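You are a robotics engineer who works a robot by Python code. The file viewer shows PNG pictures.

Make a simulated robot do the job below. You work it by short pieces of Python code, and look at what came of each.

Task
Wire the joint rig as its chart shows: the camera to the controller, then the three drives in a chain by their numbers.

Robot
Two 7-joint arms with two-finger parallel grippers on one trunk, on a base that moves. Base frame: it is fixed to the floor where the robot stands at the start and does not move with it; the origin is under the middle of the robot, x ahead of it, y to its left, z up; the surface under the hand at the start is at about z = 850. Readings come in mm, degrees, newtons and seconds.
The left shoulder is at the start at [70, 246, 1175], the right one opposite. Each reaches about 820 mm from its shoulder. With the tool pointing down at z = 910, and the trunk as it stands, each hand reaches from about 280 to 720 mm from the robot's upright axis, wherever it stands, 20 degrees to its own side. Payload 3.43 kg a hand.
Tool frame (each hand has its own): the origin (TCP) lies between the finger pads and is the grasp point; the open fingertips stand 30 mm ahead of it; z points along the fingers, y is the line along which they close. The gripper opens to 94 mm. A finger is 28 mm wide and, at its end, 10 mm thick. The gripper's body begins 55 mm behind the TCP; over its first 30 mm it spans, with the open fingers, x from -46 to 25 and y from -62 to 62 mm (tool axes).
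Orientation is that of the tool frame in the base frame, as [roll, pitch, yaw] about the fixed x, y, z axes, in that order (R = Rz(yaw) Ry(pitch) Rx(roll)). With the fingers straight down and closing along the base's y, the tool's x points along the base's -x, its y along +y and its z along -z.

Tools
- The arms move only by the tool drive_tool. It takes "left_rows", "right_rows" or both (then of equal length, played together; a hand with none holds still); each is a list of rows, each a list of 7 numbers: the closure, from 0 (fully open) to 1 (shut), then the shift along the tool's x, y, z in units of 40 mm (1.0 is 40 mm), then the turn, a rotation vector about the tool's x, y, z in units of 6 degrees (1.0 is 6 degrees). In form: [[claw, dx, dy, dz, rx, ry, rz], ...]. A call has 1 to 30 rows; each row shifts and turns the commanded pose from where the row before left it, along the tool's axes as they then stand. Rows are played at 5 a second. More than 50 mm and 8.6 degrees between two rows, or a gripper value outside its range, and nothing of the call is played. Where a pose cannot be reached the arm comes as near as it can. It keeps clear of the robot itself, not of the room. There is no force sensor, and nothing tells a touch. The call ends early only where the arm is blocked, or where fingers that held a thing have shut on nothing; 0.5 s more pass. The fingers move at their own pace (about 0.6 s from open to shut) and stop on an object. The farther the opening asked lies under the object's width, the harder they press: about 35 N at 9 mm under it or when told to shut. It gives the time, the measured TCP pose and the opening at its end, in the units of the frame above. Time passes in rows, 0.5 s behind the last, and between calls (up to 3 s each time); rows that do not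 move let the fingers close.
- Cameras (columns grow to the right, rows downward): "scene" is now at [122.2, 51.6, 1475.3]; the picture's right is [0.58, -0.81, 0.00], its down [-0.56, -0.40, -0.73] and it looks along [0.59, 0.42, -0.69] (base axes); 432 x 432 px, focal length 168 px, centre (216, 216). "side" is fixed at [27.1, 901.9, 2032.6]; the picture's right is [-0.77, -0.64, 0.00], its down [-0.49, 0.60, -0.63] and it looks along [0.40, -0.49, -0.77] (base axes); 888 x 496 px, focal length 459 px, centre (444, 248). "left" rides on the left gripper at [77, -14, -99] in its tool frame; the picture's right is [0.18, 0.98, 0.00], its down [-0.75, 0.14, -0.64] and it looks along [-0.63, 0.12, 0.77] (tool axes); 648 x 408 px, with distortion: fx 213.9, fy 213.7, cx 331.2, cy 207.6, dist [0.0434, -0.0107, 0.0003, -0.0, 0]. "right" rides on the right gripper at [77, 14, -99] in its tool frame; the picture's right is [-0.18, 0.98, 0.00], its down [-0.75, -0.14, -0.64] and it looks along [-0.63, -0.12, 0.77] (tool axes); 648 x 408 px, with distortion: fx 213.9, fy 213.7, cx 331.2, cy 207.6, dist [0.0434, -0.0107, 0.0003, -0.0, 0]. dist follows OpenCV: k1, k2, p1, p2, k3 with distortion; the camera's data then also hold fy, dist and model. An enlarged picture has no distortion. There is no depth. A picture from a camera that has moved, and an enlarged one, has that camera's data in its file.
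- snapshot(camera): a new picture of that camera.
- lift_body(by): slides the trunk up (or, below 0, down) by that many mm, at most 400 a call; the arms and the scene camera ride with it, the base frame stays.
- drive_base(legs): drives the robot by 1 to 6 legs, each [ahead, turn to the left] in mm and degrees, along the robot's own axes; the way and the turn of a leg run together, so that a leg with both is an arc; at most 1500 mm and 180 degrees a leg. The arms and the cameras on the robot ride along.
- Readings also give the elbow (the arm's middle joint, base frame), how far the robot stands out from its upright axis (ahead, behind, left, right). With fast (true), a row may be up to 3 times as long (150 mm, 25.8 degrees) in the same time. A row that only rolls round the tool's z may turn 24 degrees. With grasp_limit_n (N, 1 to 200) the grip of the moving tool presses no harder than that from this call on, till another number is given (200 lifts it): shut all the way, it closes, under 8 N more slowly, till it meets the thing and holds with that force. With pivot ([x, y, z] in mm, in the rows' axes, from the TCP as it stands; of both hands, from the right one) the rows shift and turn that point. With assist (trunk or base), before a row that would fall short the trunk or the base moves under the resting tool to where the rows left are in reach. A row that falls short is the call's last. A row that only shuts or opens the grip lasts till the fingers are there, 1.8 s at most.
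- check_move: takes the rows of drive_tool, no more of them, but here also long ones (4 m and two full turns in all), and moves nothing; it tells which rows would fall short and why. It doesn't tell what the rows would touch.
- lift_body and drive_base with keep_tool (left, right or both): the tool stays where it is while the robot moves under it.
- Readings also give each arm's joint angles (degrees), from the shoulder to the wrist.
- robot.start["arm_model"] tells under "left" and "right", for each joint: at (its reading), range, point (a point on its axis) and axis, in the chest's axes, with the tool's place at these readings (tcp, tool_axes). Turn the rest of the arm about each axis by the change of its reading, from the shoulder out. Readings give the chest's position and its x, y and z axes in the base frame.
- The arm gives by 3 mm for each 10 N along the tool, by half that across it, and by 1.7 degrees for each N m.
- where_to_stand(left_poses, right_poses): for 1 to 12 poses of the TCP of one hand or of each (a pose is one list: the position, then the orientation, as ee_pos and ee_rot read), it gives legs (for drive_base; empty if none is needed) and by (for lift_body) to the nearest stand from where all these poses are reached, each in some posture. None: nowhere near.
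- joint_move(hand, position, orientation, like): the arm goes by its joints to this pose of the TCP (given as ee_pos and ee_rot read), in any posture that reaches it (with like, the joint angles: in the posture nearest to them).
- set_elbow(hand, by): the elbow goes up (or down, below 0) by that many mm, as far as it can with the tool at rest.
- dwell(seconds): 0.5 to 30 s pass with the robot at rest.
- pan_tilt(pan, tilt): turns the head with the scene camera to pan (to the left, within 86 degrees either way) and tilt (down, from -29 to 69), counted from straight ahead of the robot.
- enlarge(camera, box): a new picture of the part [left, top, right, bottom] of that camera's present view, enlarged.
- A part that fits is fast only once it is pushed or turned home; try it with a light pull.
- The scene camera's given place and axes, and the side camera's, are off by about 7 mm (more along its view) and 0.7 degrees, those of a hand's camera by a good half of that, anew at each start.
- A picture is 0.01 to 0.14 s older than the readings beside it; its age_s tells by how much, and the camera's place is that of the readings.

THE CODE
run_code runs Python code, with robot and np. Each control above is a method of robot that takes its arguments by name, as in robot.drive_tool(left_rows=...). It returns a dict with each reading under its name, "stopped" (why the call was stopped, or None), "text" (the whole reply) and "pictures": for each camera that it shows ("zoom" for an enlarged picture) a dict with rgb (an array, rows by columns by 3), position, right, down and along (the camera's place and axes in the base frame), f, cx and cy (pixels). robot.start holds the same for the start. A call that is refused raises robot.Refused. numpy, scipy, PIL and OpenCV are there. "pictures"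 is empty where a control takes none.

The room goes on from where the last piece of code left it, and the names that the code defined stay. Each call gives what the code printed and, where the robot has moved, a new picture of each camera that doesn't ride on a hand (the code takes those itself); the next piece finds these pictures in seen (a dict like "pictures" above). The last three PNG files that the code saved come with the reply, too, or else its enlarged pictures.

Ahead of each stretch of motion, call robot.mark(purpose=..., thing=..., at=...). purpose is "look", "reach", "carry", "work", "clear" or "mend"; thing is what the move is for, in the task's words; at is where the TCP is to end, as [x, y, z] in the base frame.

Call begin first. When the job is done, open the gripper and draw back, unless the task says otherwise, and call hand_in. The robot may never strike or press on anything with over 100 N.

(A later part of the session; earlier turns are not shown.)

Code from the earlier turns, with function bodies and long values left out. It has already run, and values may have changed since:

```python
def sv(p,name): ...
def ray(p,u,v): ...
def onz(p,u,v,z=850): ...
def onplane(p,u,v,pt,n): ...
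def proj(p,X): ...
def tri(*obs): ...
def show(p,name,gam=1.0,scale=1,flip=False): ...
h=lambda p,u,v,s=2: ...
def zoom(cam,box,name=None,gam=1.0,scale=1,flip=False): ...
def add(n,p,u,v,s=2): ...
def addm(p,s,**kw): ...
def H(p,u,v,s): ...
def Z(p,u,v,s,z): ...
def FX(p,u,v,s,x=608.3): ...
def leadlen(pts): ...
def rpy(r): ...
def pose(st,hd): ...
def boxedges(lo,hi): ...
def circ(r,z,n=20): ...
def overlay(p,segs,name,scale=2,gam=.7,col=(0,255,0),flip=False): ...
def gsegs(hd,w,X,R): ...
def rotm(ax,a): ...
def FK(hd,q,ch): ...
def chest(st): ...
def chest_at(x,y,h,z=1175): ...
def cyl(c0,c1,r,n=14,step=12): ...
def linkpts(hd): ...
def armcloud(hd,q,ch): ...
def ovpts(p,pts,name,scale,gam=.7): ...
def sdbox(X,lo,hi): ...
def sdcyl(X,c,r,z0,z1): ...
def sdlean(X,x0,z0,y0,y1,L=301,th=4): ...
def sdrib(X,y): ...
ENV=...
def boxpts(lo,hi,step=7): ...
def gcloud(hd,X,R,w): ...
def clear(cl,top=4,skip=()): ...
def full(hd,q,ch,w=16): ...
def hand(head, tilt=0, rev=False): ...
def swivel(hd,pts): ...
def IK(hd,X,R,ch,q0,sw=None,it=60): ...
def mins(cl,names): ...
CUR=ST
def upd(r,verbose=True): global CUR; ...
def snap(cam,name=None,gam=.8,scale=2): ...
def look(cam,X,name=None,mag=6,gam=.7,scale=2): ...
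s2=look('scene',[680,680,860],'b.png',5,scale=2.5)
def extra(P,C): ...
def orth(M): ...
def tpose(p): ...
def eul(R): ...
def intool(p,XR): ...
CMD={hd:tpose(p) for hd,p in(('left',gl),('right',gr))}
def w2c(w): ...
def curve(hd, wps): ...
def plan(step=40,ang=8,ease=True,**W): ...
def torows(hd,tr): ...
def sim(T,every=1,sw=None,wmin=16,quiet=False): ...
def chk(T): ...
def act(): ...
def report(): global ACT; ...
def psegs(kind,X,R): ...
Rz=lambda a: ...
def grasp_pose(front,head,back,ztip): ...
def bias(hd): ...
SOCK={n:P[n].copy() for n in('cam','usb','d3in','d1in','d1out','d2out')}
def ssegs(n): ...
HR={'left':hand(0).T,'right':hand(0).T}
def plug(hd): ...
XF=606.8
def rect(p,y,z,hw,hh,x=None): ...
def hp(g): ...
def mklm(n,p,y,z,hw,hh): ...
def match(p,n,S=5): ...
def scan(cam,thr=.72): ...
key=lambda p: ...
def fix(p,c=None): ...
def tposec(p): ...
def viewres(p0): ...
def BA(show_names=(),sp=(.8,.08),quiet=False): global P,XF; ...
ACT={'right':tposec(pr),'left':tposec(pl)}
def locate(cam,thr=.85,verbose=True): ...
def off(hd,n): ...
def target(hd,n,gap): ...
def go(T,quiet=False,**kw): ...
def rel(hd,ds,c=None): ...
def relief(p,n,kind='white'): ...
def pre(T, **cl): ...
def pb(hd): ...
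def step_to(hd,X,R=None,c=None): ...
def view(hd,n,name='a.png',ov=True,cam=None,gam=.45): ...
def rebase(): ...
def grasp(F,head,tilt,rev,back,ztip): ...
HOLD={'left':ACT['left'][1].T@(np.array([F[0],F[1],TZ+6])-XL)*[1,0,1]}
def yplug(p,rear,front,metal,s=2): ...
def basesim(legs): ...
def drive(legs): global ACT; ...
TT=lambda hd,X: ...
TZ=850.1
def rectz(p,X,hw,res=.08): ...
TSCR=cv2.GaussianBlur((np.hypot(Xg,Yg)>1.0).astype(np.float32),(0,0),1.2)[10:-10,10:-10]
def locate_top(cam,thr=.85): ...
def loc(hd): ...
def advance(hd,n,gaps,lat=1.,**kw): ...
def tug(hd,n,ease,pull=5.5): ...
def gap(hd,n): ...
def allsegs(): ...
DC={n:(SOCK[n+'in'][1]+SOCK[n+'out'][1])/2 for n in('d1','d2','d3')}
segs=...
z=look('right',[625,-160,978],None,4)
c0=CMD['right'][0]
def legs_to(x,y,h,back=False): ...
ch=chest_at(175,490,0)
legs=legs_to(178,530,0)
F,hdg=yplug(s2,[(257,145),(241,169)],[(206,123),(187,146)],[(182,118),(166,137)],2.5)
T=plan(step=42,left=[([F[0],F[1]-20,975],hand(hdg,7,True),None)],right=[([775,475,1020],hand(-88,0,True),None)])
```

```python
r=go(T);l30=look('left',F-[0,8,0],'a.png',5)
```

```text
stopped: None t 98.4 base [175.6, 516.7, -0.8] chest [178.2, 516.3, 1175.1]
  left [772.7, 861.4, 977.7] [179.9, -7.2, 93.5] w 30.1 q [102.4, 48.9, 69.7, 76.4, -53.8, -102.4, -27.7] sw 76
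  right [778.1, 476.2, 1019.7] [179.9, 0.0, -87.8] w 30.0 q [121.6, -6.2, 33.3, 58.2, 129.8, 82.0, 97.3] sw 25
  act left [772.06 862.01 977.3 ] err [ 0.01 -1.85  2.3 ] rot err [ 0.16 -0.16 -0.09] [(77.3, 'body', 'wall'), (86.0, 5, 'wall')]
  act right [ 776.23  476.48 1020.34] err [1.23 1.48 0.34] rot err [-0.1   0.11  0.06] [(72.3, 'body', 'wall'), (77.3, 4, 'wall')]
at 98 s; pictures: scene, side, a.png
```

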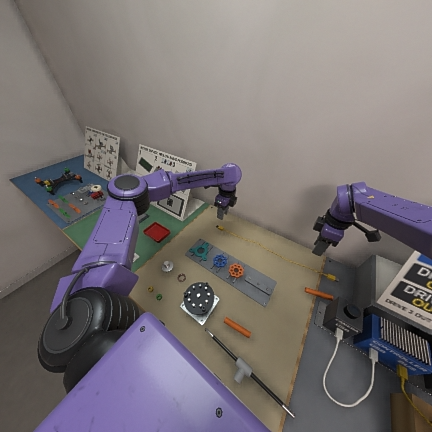

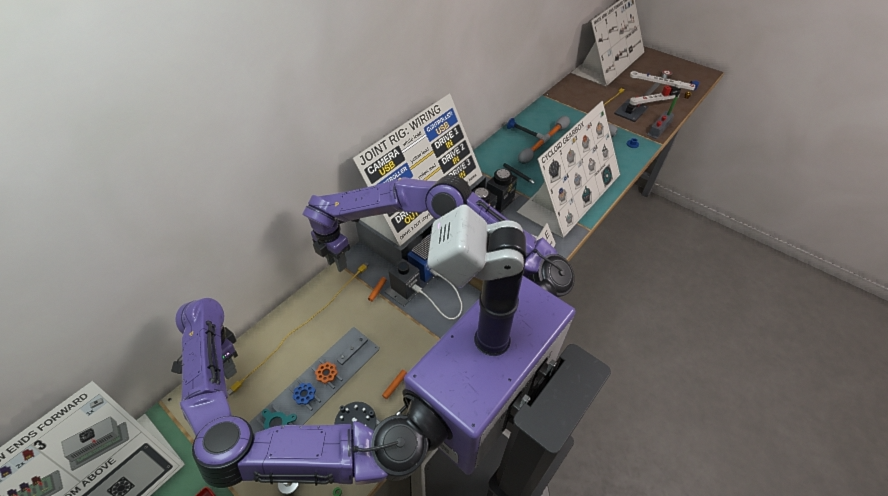

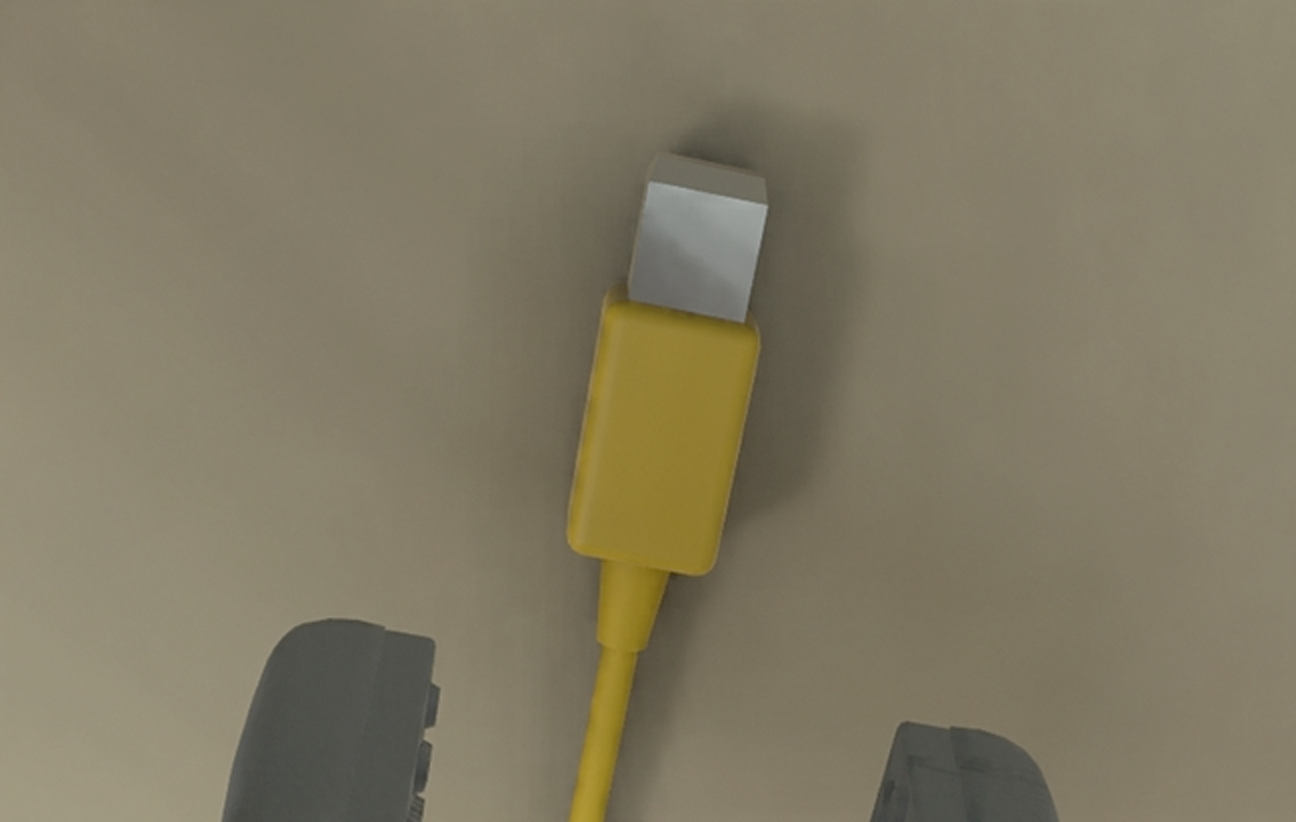

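```python
import inspect
REV={'left':True,'right':True}
print(TSCR.shape, F, list(ENV.keys()))
p=snap('left','a.png')
show(l30,'b.png',.7,2)
s=snap('side','c.png')
```

```text
(41, 41) [772.05 883.86 860.9 ] ['table', 'wall', 'block', 'ysd', 'rsd', 'poster', 'rib', 'chart', 'shelf', 'sample', 'camera', 'ctrl', 'd3', 'd1', 'd2', 'wheel']
at 98 s; pictures: a.png, b.png, c.png
```

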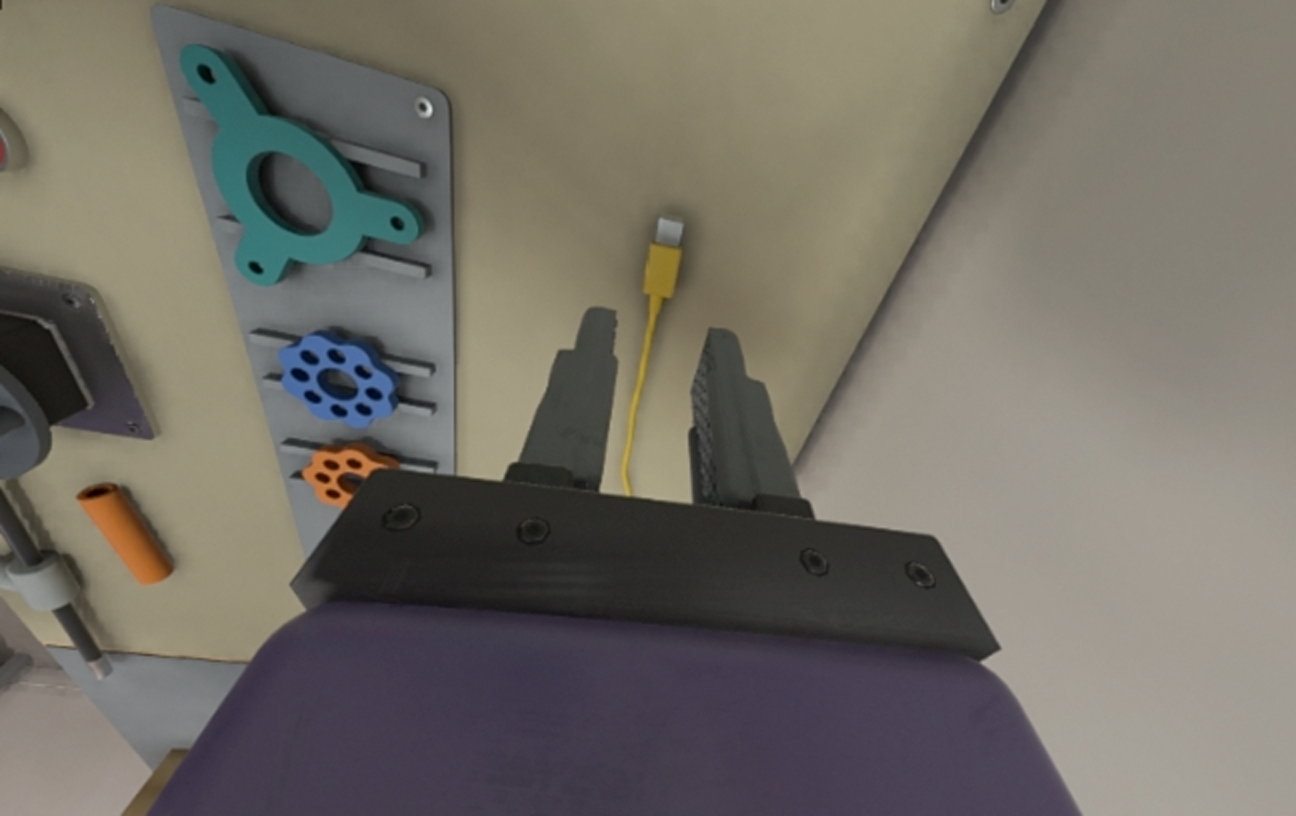

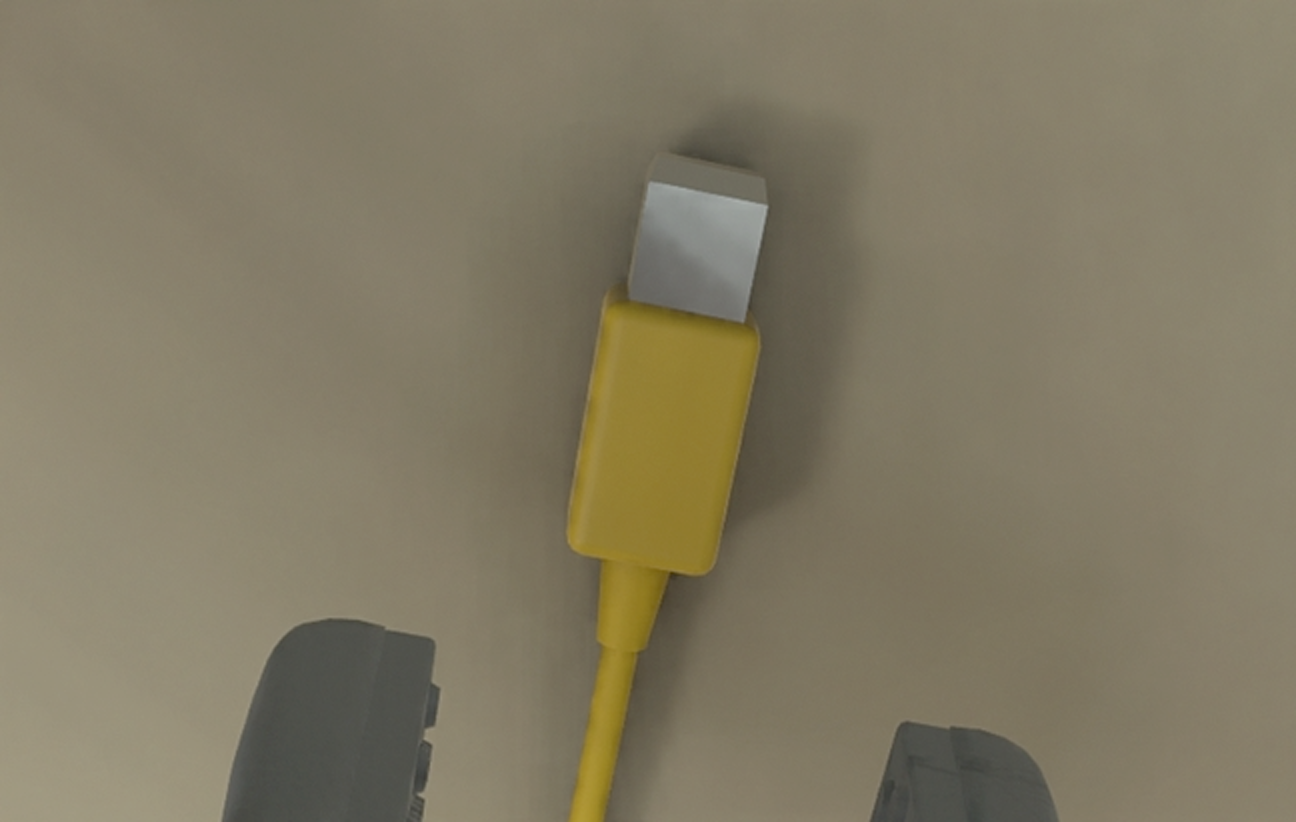

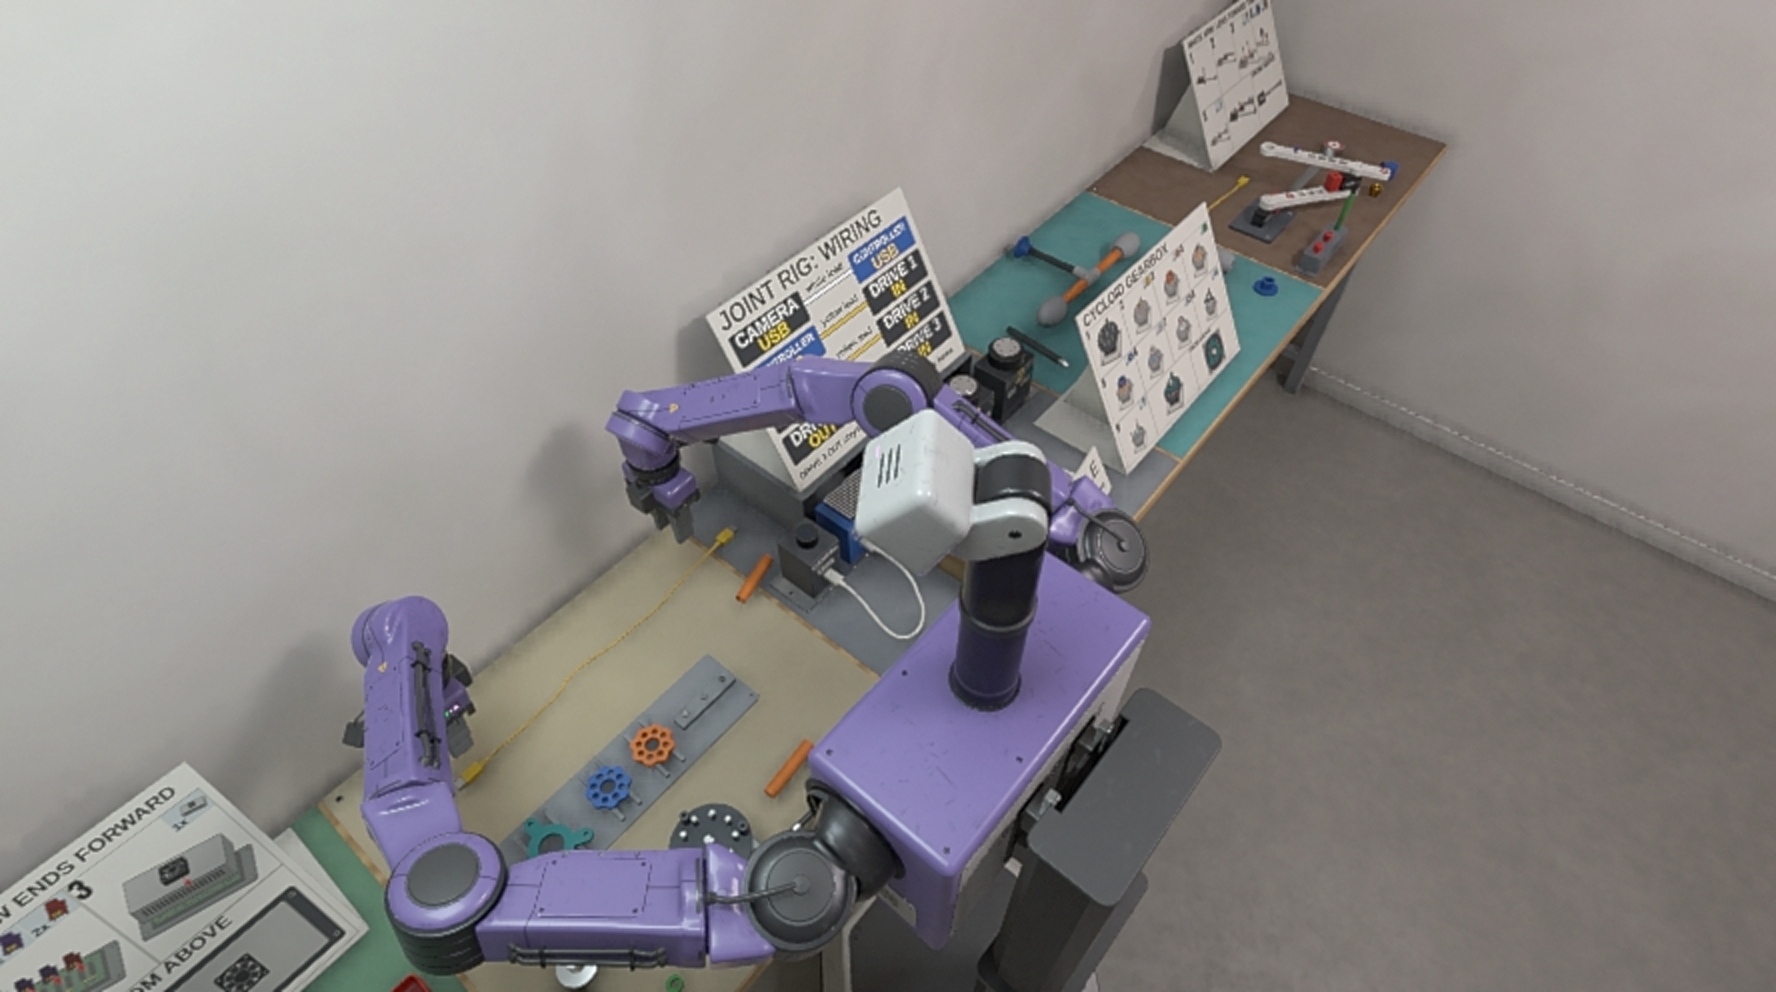

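```python
def yplug2(p,rear,junc,metal,s=2):
    a=np.array([Z(p,u,v,s,TZ+11.3) for u,v in rear]);b=np.array([Z(p,u,v,s,TZ+10) for u,v in junc]);m=np.array([Z(p,u,v,s,TZ+10) for u,v in metal])
    d=m.mean(0)-a.mean(0);h=np.degrees(np.arctan2(d[1],d[0]))
    print('junc',b.mean(0),'from metal',m.mean(0)-Rz(h)[:,0]*10.8,'from rear',a.mean(0)+Rz(h)[:,0]*25.5,'head',h,'w',np.linalg.norm(a[0]-a[1]),np.linalg.norm(b[0]-b[1]),np.linalg.norm(m[0]-m[1]));return b.mean(0),h
F,hdg=yplug2(l30,[(566,550),(712,578)],[(629,301),(745,321)],[(649,181),(767,205)])
overlay(l30,psegs('yellow',np.array([F[0],F[1],TZ+6]),Rz(hdg)),'a.png',2,.7)
print('poster foot',Z(s,367,928,2,TZ),Z(s,291,829,2,TZ),[Z(s,185,763,2,z) for z in(1050,1100,1130)])
print(CMD['left'][0],ACT['left'][0],CMD['right'][0],ACT['right'][0])
sc=snap('scene','b.png')
pr=snap('right','c.png')
```

```text
junc [773.67 885.77 860.1 ] from metal [773.54 886.   860.1 ] from rear [773.56 885.7  861.4 ] head 93.39140994808369 w 15.719232625582329 11.768368051459158 11.706701762123911
poster foot [ 707.5  1067.17  850.1 ] [ 893.03 1065.68  850.1 ] [array([ 909.27, 1077.32, 1050.  ]), array([ 864.18, 1068.54, 1100.  ]), array([ 837.13, 1063.28, 1130.  ])]
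[772.05 863.86 975.  ] [772.06 862.01 977.3 ] [ 775.  475. 1020.] [ 776.23  476.48 1020.34]
at 98 s; pictures: a.png, b.png, c.png
```

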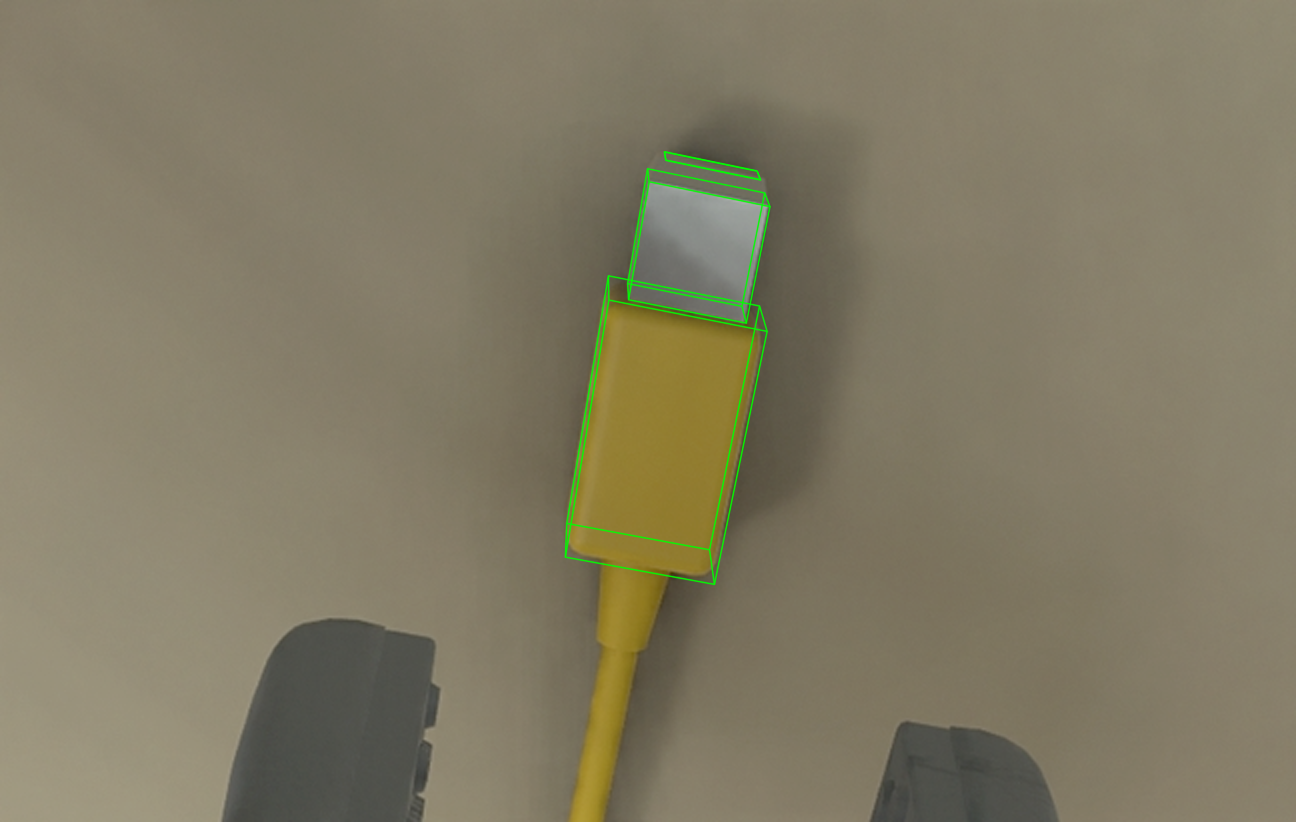

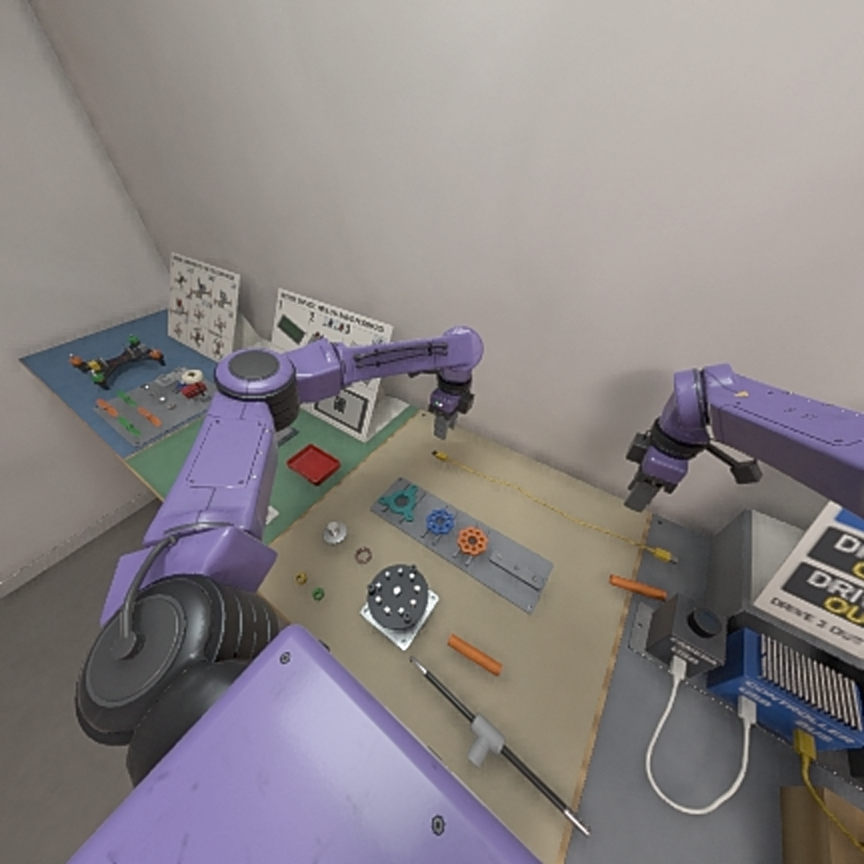

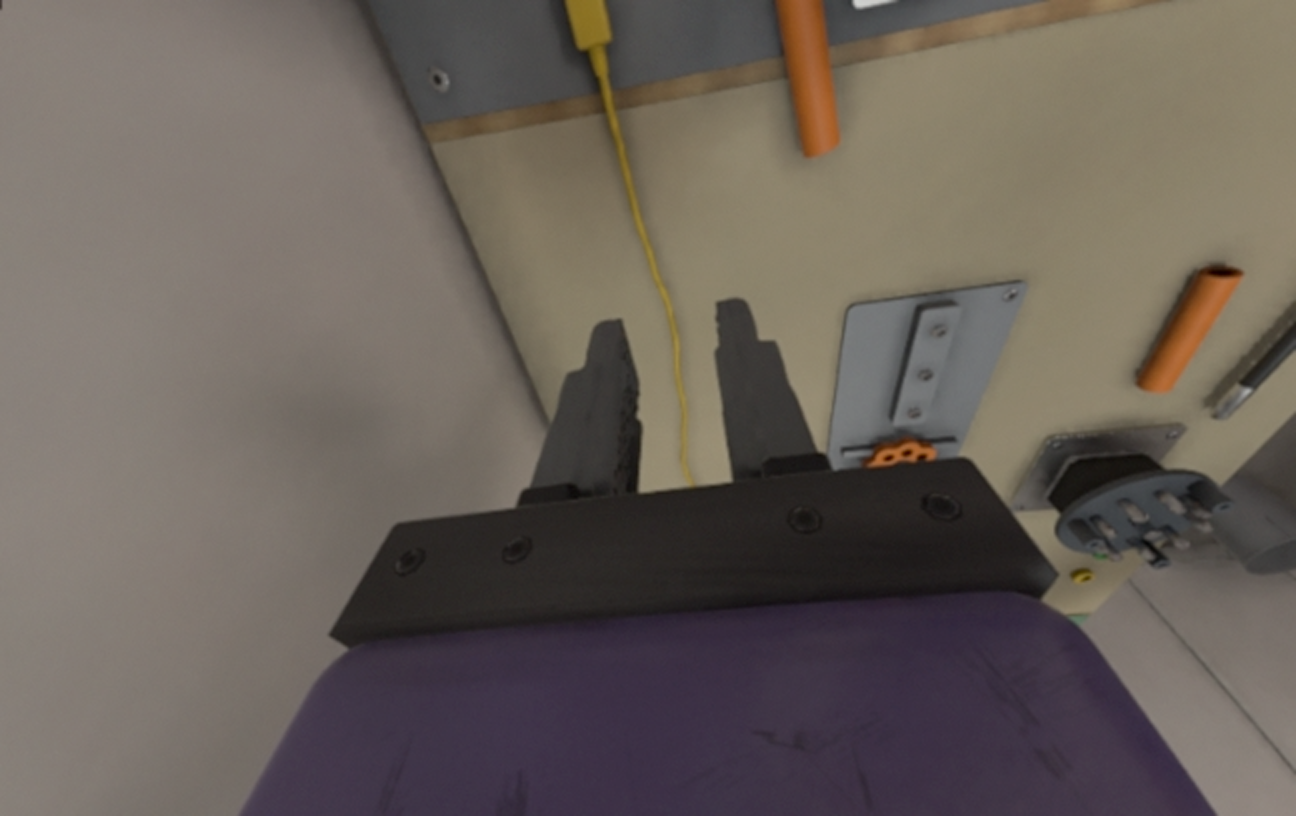

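```python
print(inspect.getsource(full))
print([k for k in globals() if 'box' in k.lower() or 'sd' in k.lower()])
def lposter(P):
    # wedge: y>1065, under the leaning face
    n=np.array([-260,0,152.]);n/=np.linalg.norm(n)
    d=np.stack([1063-P[:,1],(P-[705,0,850])@n,P[:,2]-1118],1)
    return np.linalg.norm(np.maximum(d,0),axis=1)+np.minimum(d.max(1),0)
ENV['lposter']=lposter
XL,RL,hl=grasp(F,hdg,7,True,16.5,3);print(XL,hl)
T=plan(40,8,left=[(XL+[0,0,40],RL,None),(XL,RL,None),(XL+[-5,25,30],RL,None),([745,950,930],hand(95,7,True),None)])
sim(T)
```

```text
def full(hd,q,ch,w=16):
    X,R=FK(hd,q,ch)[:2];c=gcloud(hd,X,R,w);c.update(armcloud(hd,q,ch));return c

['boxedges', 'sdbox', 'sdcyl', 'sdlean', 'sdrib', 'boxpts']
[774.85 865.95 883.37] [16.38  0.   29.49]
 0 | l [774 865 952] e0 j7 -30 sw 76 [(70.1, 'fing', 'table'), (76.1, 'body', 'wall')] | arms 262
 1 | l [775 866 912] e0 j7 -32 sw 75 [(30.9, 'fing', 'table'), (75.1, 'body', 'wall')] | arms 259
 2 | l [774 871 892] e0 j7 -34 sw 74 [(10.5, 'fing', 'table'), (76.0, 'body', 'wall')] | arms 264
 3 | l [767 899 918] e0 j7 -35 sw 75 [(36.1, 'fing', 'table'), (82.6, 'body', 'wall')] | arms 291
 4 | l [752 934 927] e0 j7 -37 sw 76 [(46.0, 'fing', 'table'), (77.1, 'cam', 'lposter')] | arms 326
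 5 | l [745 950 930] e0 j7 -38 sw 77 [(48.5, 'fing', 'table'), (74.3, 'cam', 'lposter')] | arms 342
at 98 s; pictures: none, as the robot has not moved
```

```python
robot.mark(purpose='reach',thing='second yellow lead, plug for DRIVE 1 OUT',at=[float(v) for v in XL])
T=plan(40,8,left=[(XL+[0,0,40],RL,None),(XL+[0,0,5],RL,None)])
T['left'].append(T['left'][-1])
r=go(T)
l31=look('left',np.array([F[0],F[1]-5,TZ+8]),None,3.5)
overlay(l31,psegs('yellow',np.array([F[0],F[1],TZ+6]),Rz(hdg)),'a.png',2,.7)
show(l31,'b.png',.7,2)
```

```text
stopped: None t 99.8 base [175.6, 516.7, -0.8] chest [178.5, 516.6, 1175.2]
  left [774.4, 865.2, 889.2] [179.9, -7.2, 93.5] w 30.1 q [92.8, 46.7, 68.7, 72.5, -61.9, -90.3, -33.0] sw 74
  right [778.4, 476.5, 1019.7] [-180.0, 0.1, -87.8] w 30.0 q [121.7, -6.2, 33.3, 58.3, 129.8, 81.8, 97.5] sw 25
  act left [775.1  865.83 888.72] err [ 0.25 -0.13  0.35] rot err [ 0.11 -0.06  0.25] [(7.2, 'fing', 'table'), (75.3, 'body', 'wall')]
  act right [ 776.59  476.77 1020.33] err [1.59 1.77 0.33] rot err [-0.05  0.02  0.05] [(72.1, 'body', 'wall'), (77.3, 4, 'wall')]
at 100 s; pictures: scene, side, a.png, b.png
```

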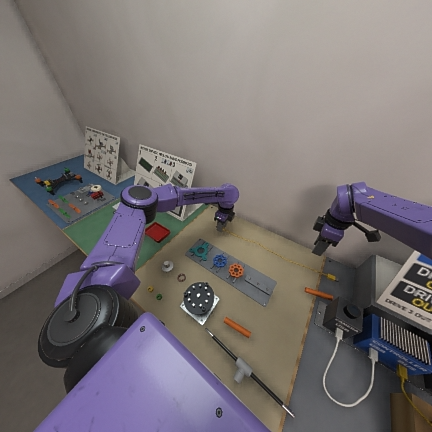

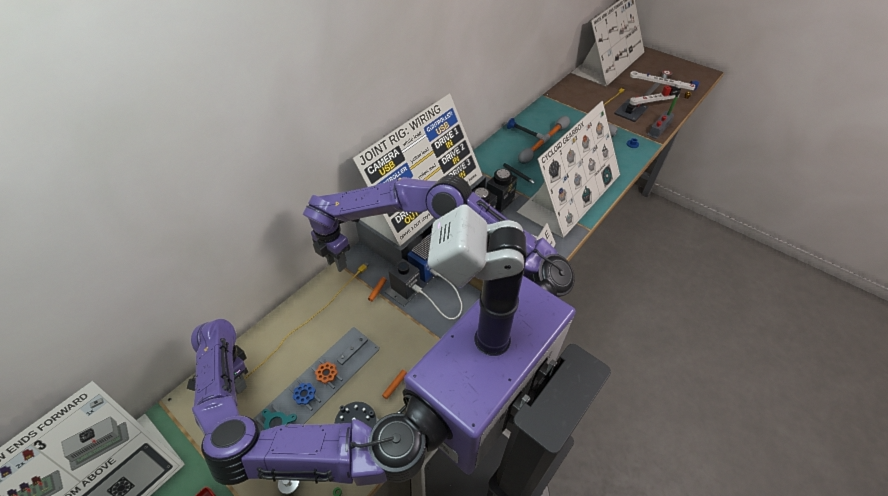

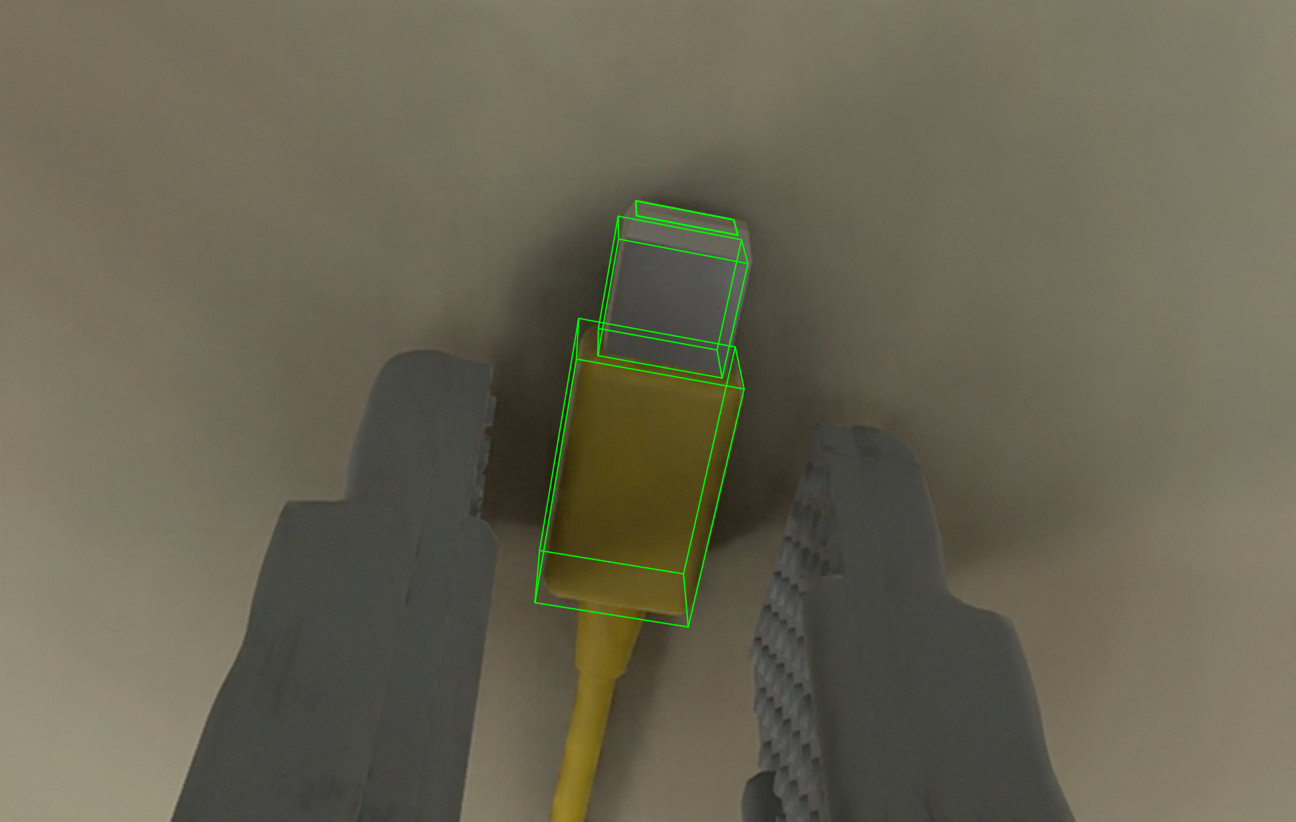

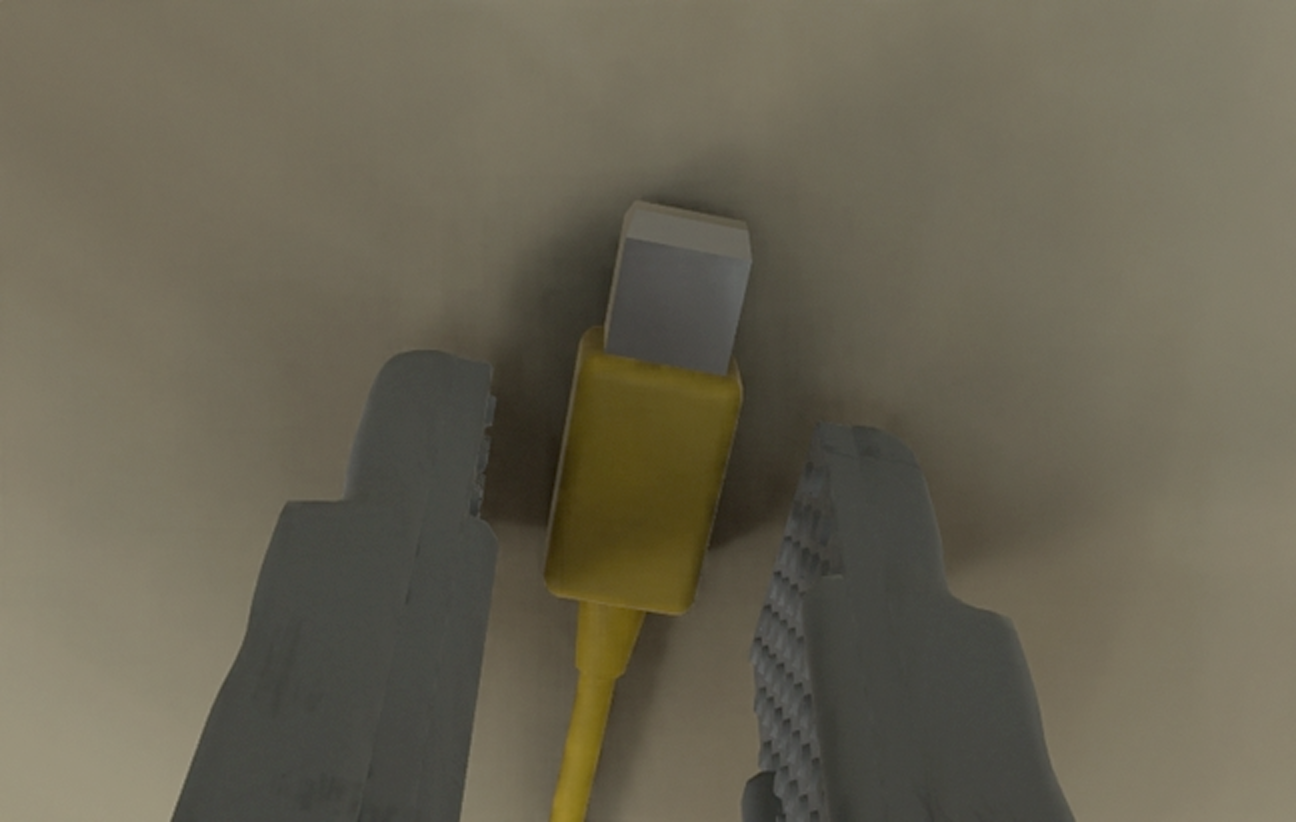

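```python
F,h2=yplug2(l31,[(543,592),(692,617)],[(607,351),(728,374)],[(625,237),(750,260)])
XL,RL,hl=grasp(F,hdg,7,True,16.5,3)
w=step_to('left',XL,RL)
r=go({'left':[w,w,(w[0],w[1],1.)]})
HOLD['left']=ACT['left'][1].T@(np.array([F[0],F[1],TZ+6])-ACT['left'][0])*[1,0,1];HR['left']=hand(0,7,True).T;print(HOLD)
l32=look('left',np.array([F[0],F[1]-5,TZ+8]),None,4)
overlay(l32,psegs('yellow',*plug('left')),'a.png',2,.7)
```

```text
junc [774.3  886.31 860.1 ] from metal [774.05 886.27 860.1 ] from rear [774.05 886.17 861.4 ] head 93.59311240976837 w 15.603115760462192 11.701865814978861 11.583424689100486
stopped: None t 101.0 base [175.6, 516.7, -0.8] chest [178.3, 516.5, 1175.2]
  left [776.0, 866.5, 883.3] [179.8, -7.1, 93.6] w 14.8 q [92.2, 46.3, 68.6, 71.7, -62.2, -89.4, -33.6] sw 73
  right [778.3, 476.5, 1019.7] [-180.0, 0.1, -87.8] w 30.0 q [121.7, -6.2, 33.3, 58.3, 129.8, 81.8, 97.5] sw 25
  act left [776.25 866.77 883.26] err [1.02 0.14 0.24] rot err [ 0.17 -0.11  0.31] [(2.0, 'fing', 'table'), (74.2, 'body', 'wall')]
  act right [ 776.5   476.77 1020.33] err [1.5  1.77 0.33] rot err [-0.05  0.01  0.05] [(72.2, 'body', 'wall'), (77.5, 4, 'wall')]
{'left': array([16.09, -0.  , 29.4 ])}
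at 101 s; pictures: scene, side, a.png
```

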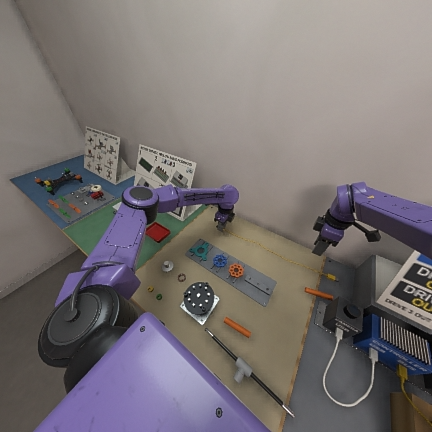

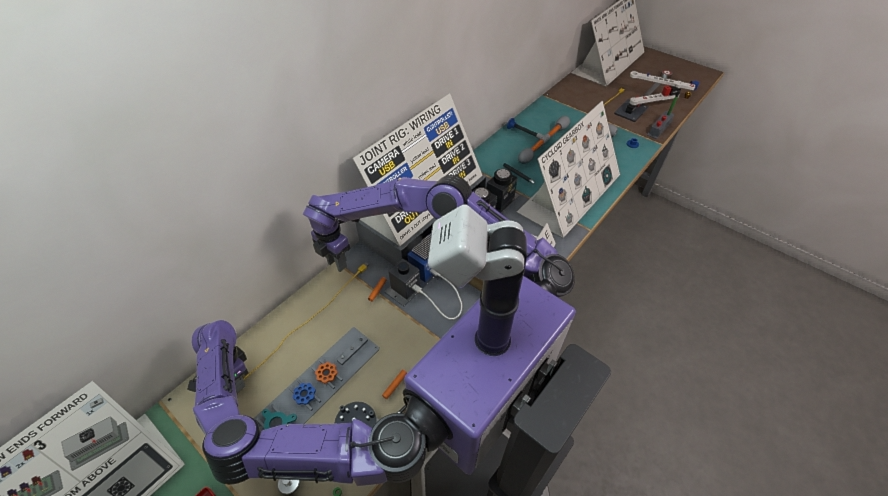

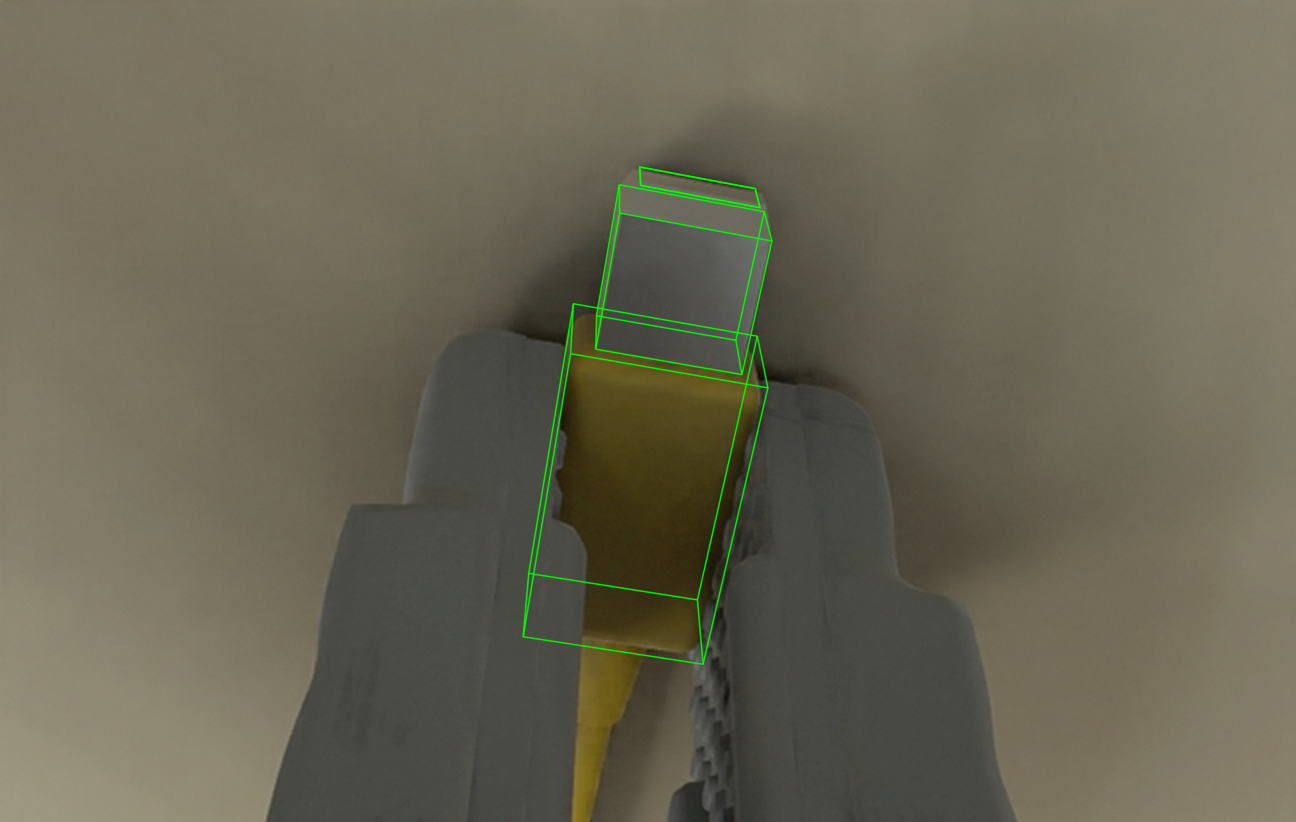

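```python
T=plan(35,8,left=[(CMD['left'][0]+[-3,22,28],RL,None),([750,955,930],hand(95,7,True),None)],right=[([780,477,1000],None,None),([788,480,975],hand(-87,0,True),None)])
for k in T: T[k].append(T[k][-1])
sim(T,2)
robot.mark(purpose='carry',thing='second yellow lead, drawn clear of the chart',at=[750,955,930])
r=go(T)
r33=look('right',np.array([790,460,TZ+8]),'a.png',5)
snap('right','b.png');
```

```text
0 | l [774 873 898] e0 j7 -34 sw 74 [(16.2, 'fing', 'table'), (75.4, 'body', 'wall')] | r [ 777  476 1011] e0 j7 99 sw 25 [(74.1, 'body', 'wall'), (77.8, 'cam', 'chart')] | arms 266
 2 | l [763 919 923] e0 j7 -37 sw 76 [(41.1, 'fing', 'table'), (79.8, 'cam', 'lposter')] | r [784 479 987] e0 j7 98 sw 26 [(67.0, 'body', 'wall'), (71.3, 4, 'wall')] | arms 311
 4 | l [750 955 930] e0 j7 -39 sw 76 [(48.5, 'fing', 'table'), (68.2, 'cam', 'lposter')] | r [788 480 975] e0 j7 97 sw 26 [(62.8, 'body', 'wall'), (67.4, 4, 'wall')] | arms 347
 5 | l [750 955 930] e0 j7 -39 sw 76 [(48.5, 'fing', 'table'), (68.2, 'cam', 'lposter')] | r [788 480 975] e0 j7 97 sw 26 [(62.8, 'body', 'wall'), (67.4, 4, 'wall')] | arms 347
stopped: None t 102.6 base [175.6, 516.7, -0.8] chest [176.9, 517.6, 1177.3]
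  left [748.1, 956.0, 928.6] [179.9, -6.9, 94.9] w 14.8 q [97.3, 59.1, 69.7, 75.5, -60.4, -95.6, -39.2] sw 77
  right [789.1, 481.4, 973.1] [179.8, -0.1, -87.0] w 30.0 q [114.3, -8.1, 32.5, 52.7, 128.9, 79.5, 97.0] sw 26
  act left [748.42 956.39 929.08] err [-1.58  1.39 -0.92] rot err [-0.03 -0.06 -0.07] [(49.8, 'fing', 'table'), (69.9, 'cam', 'lposter')]
  act right [788.61 482.12 974.48] err [ 0.61  2.12 -0.52] rot err [-0.06  0.22 -0.12] [(62.0, 'body', 'wall'), (66.7, 4, 'wall')]
at 103 s; pictures: scene, side, a.png, b.png
```

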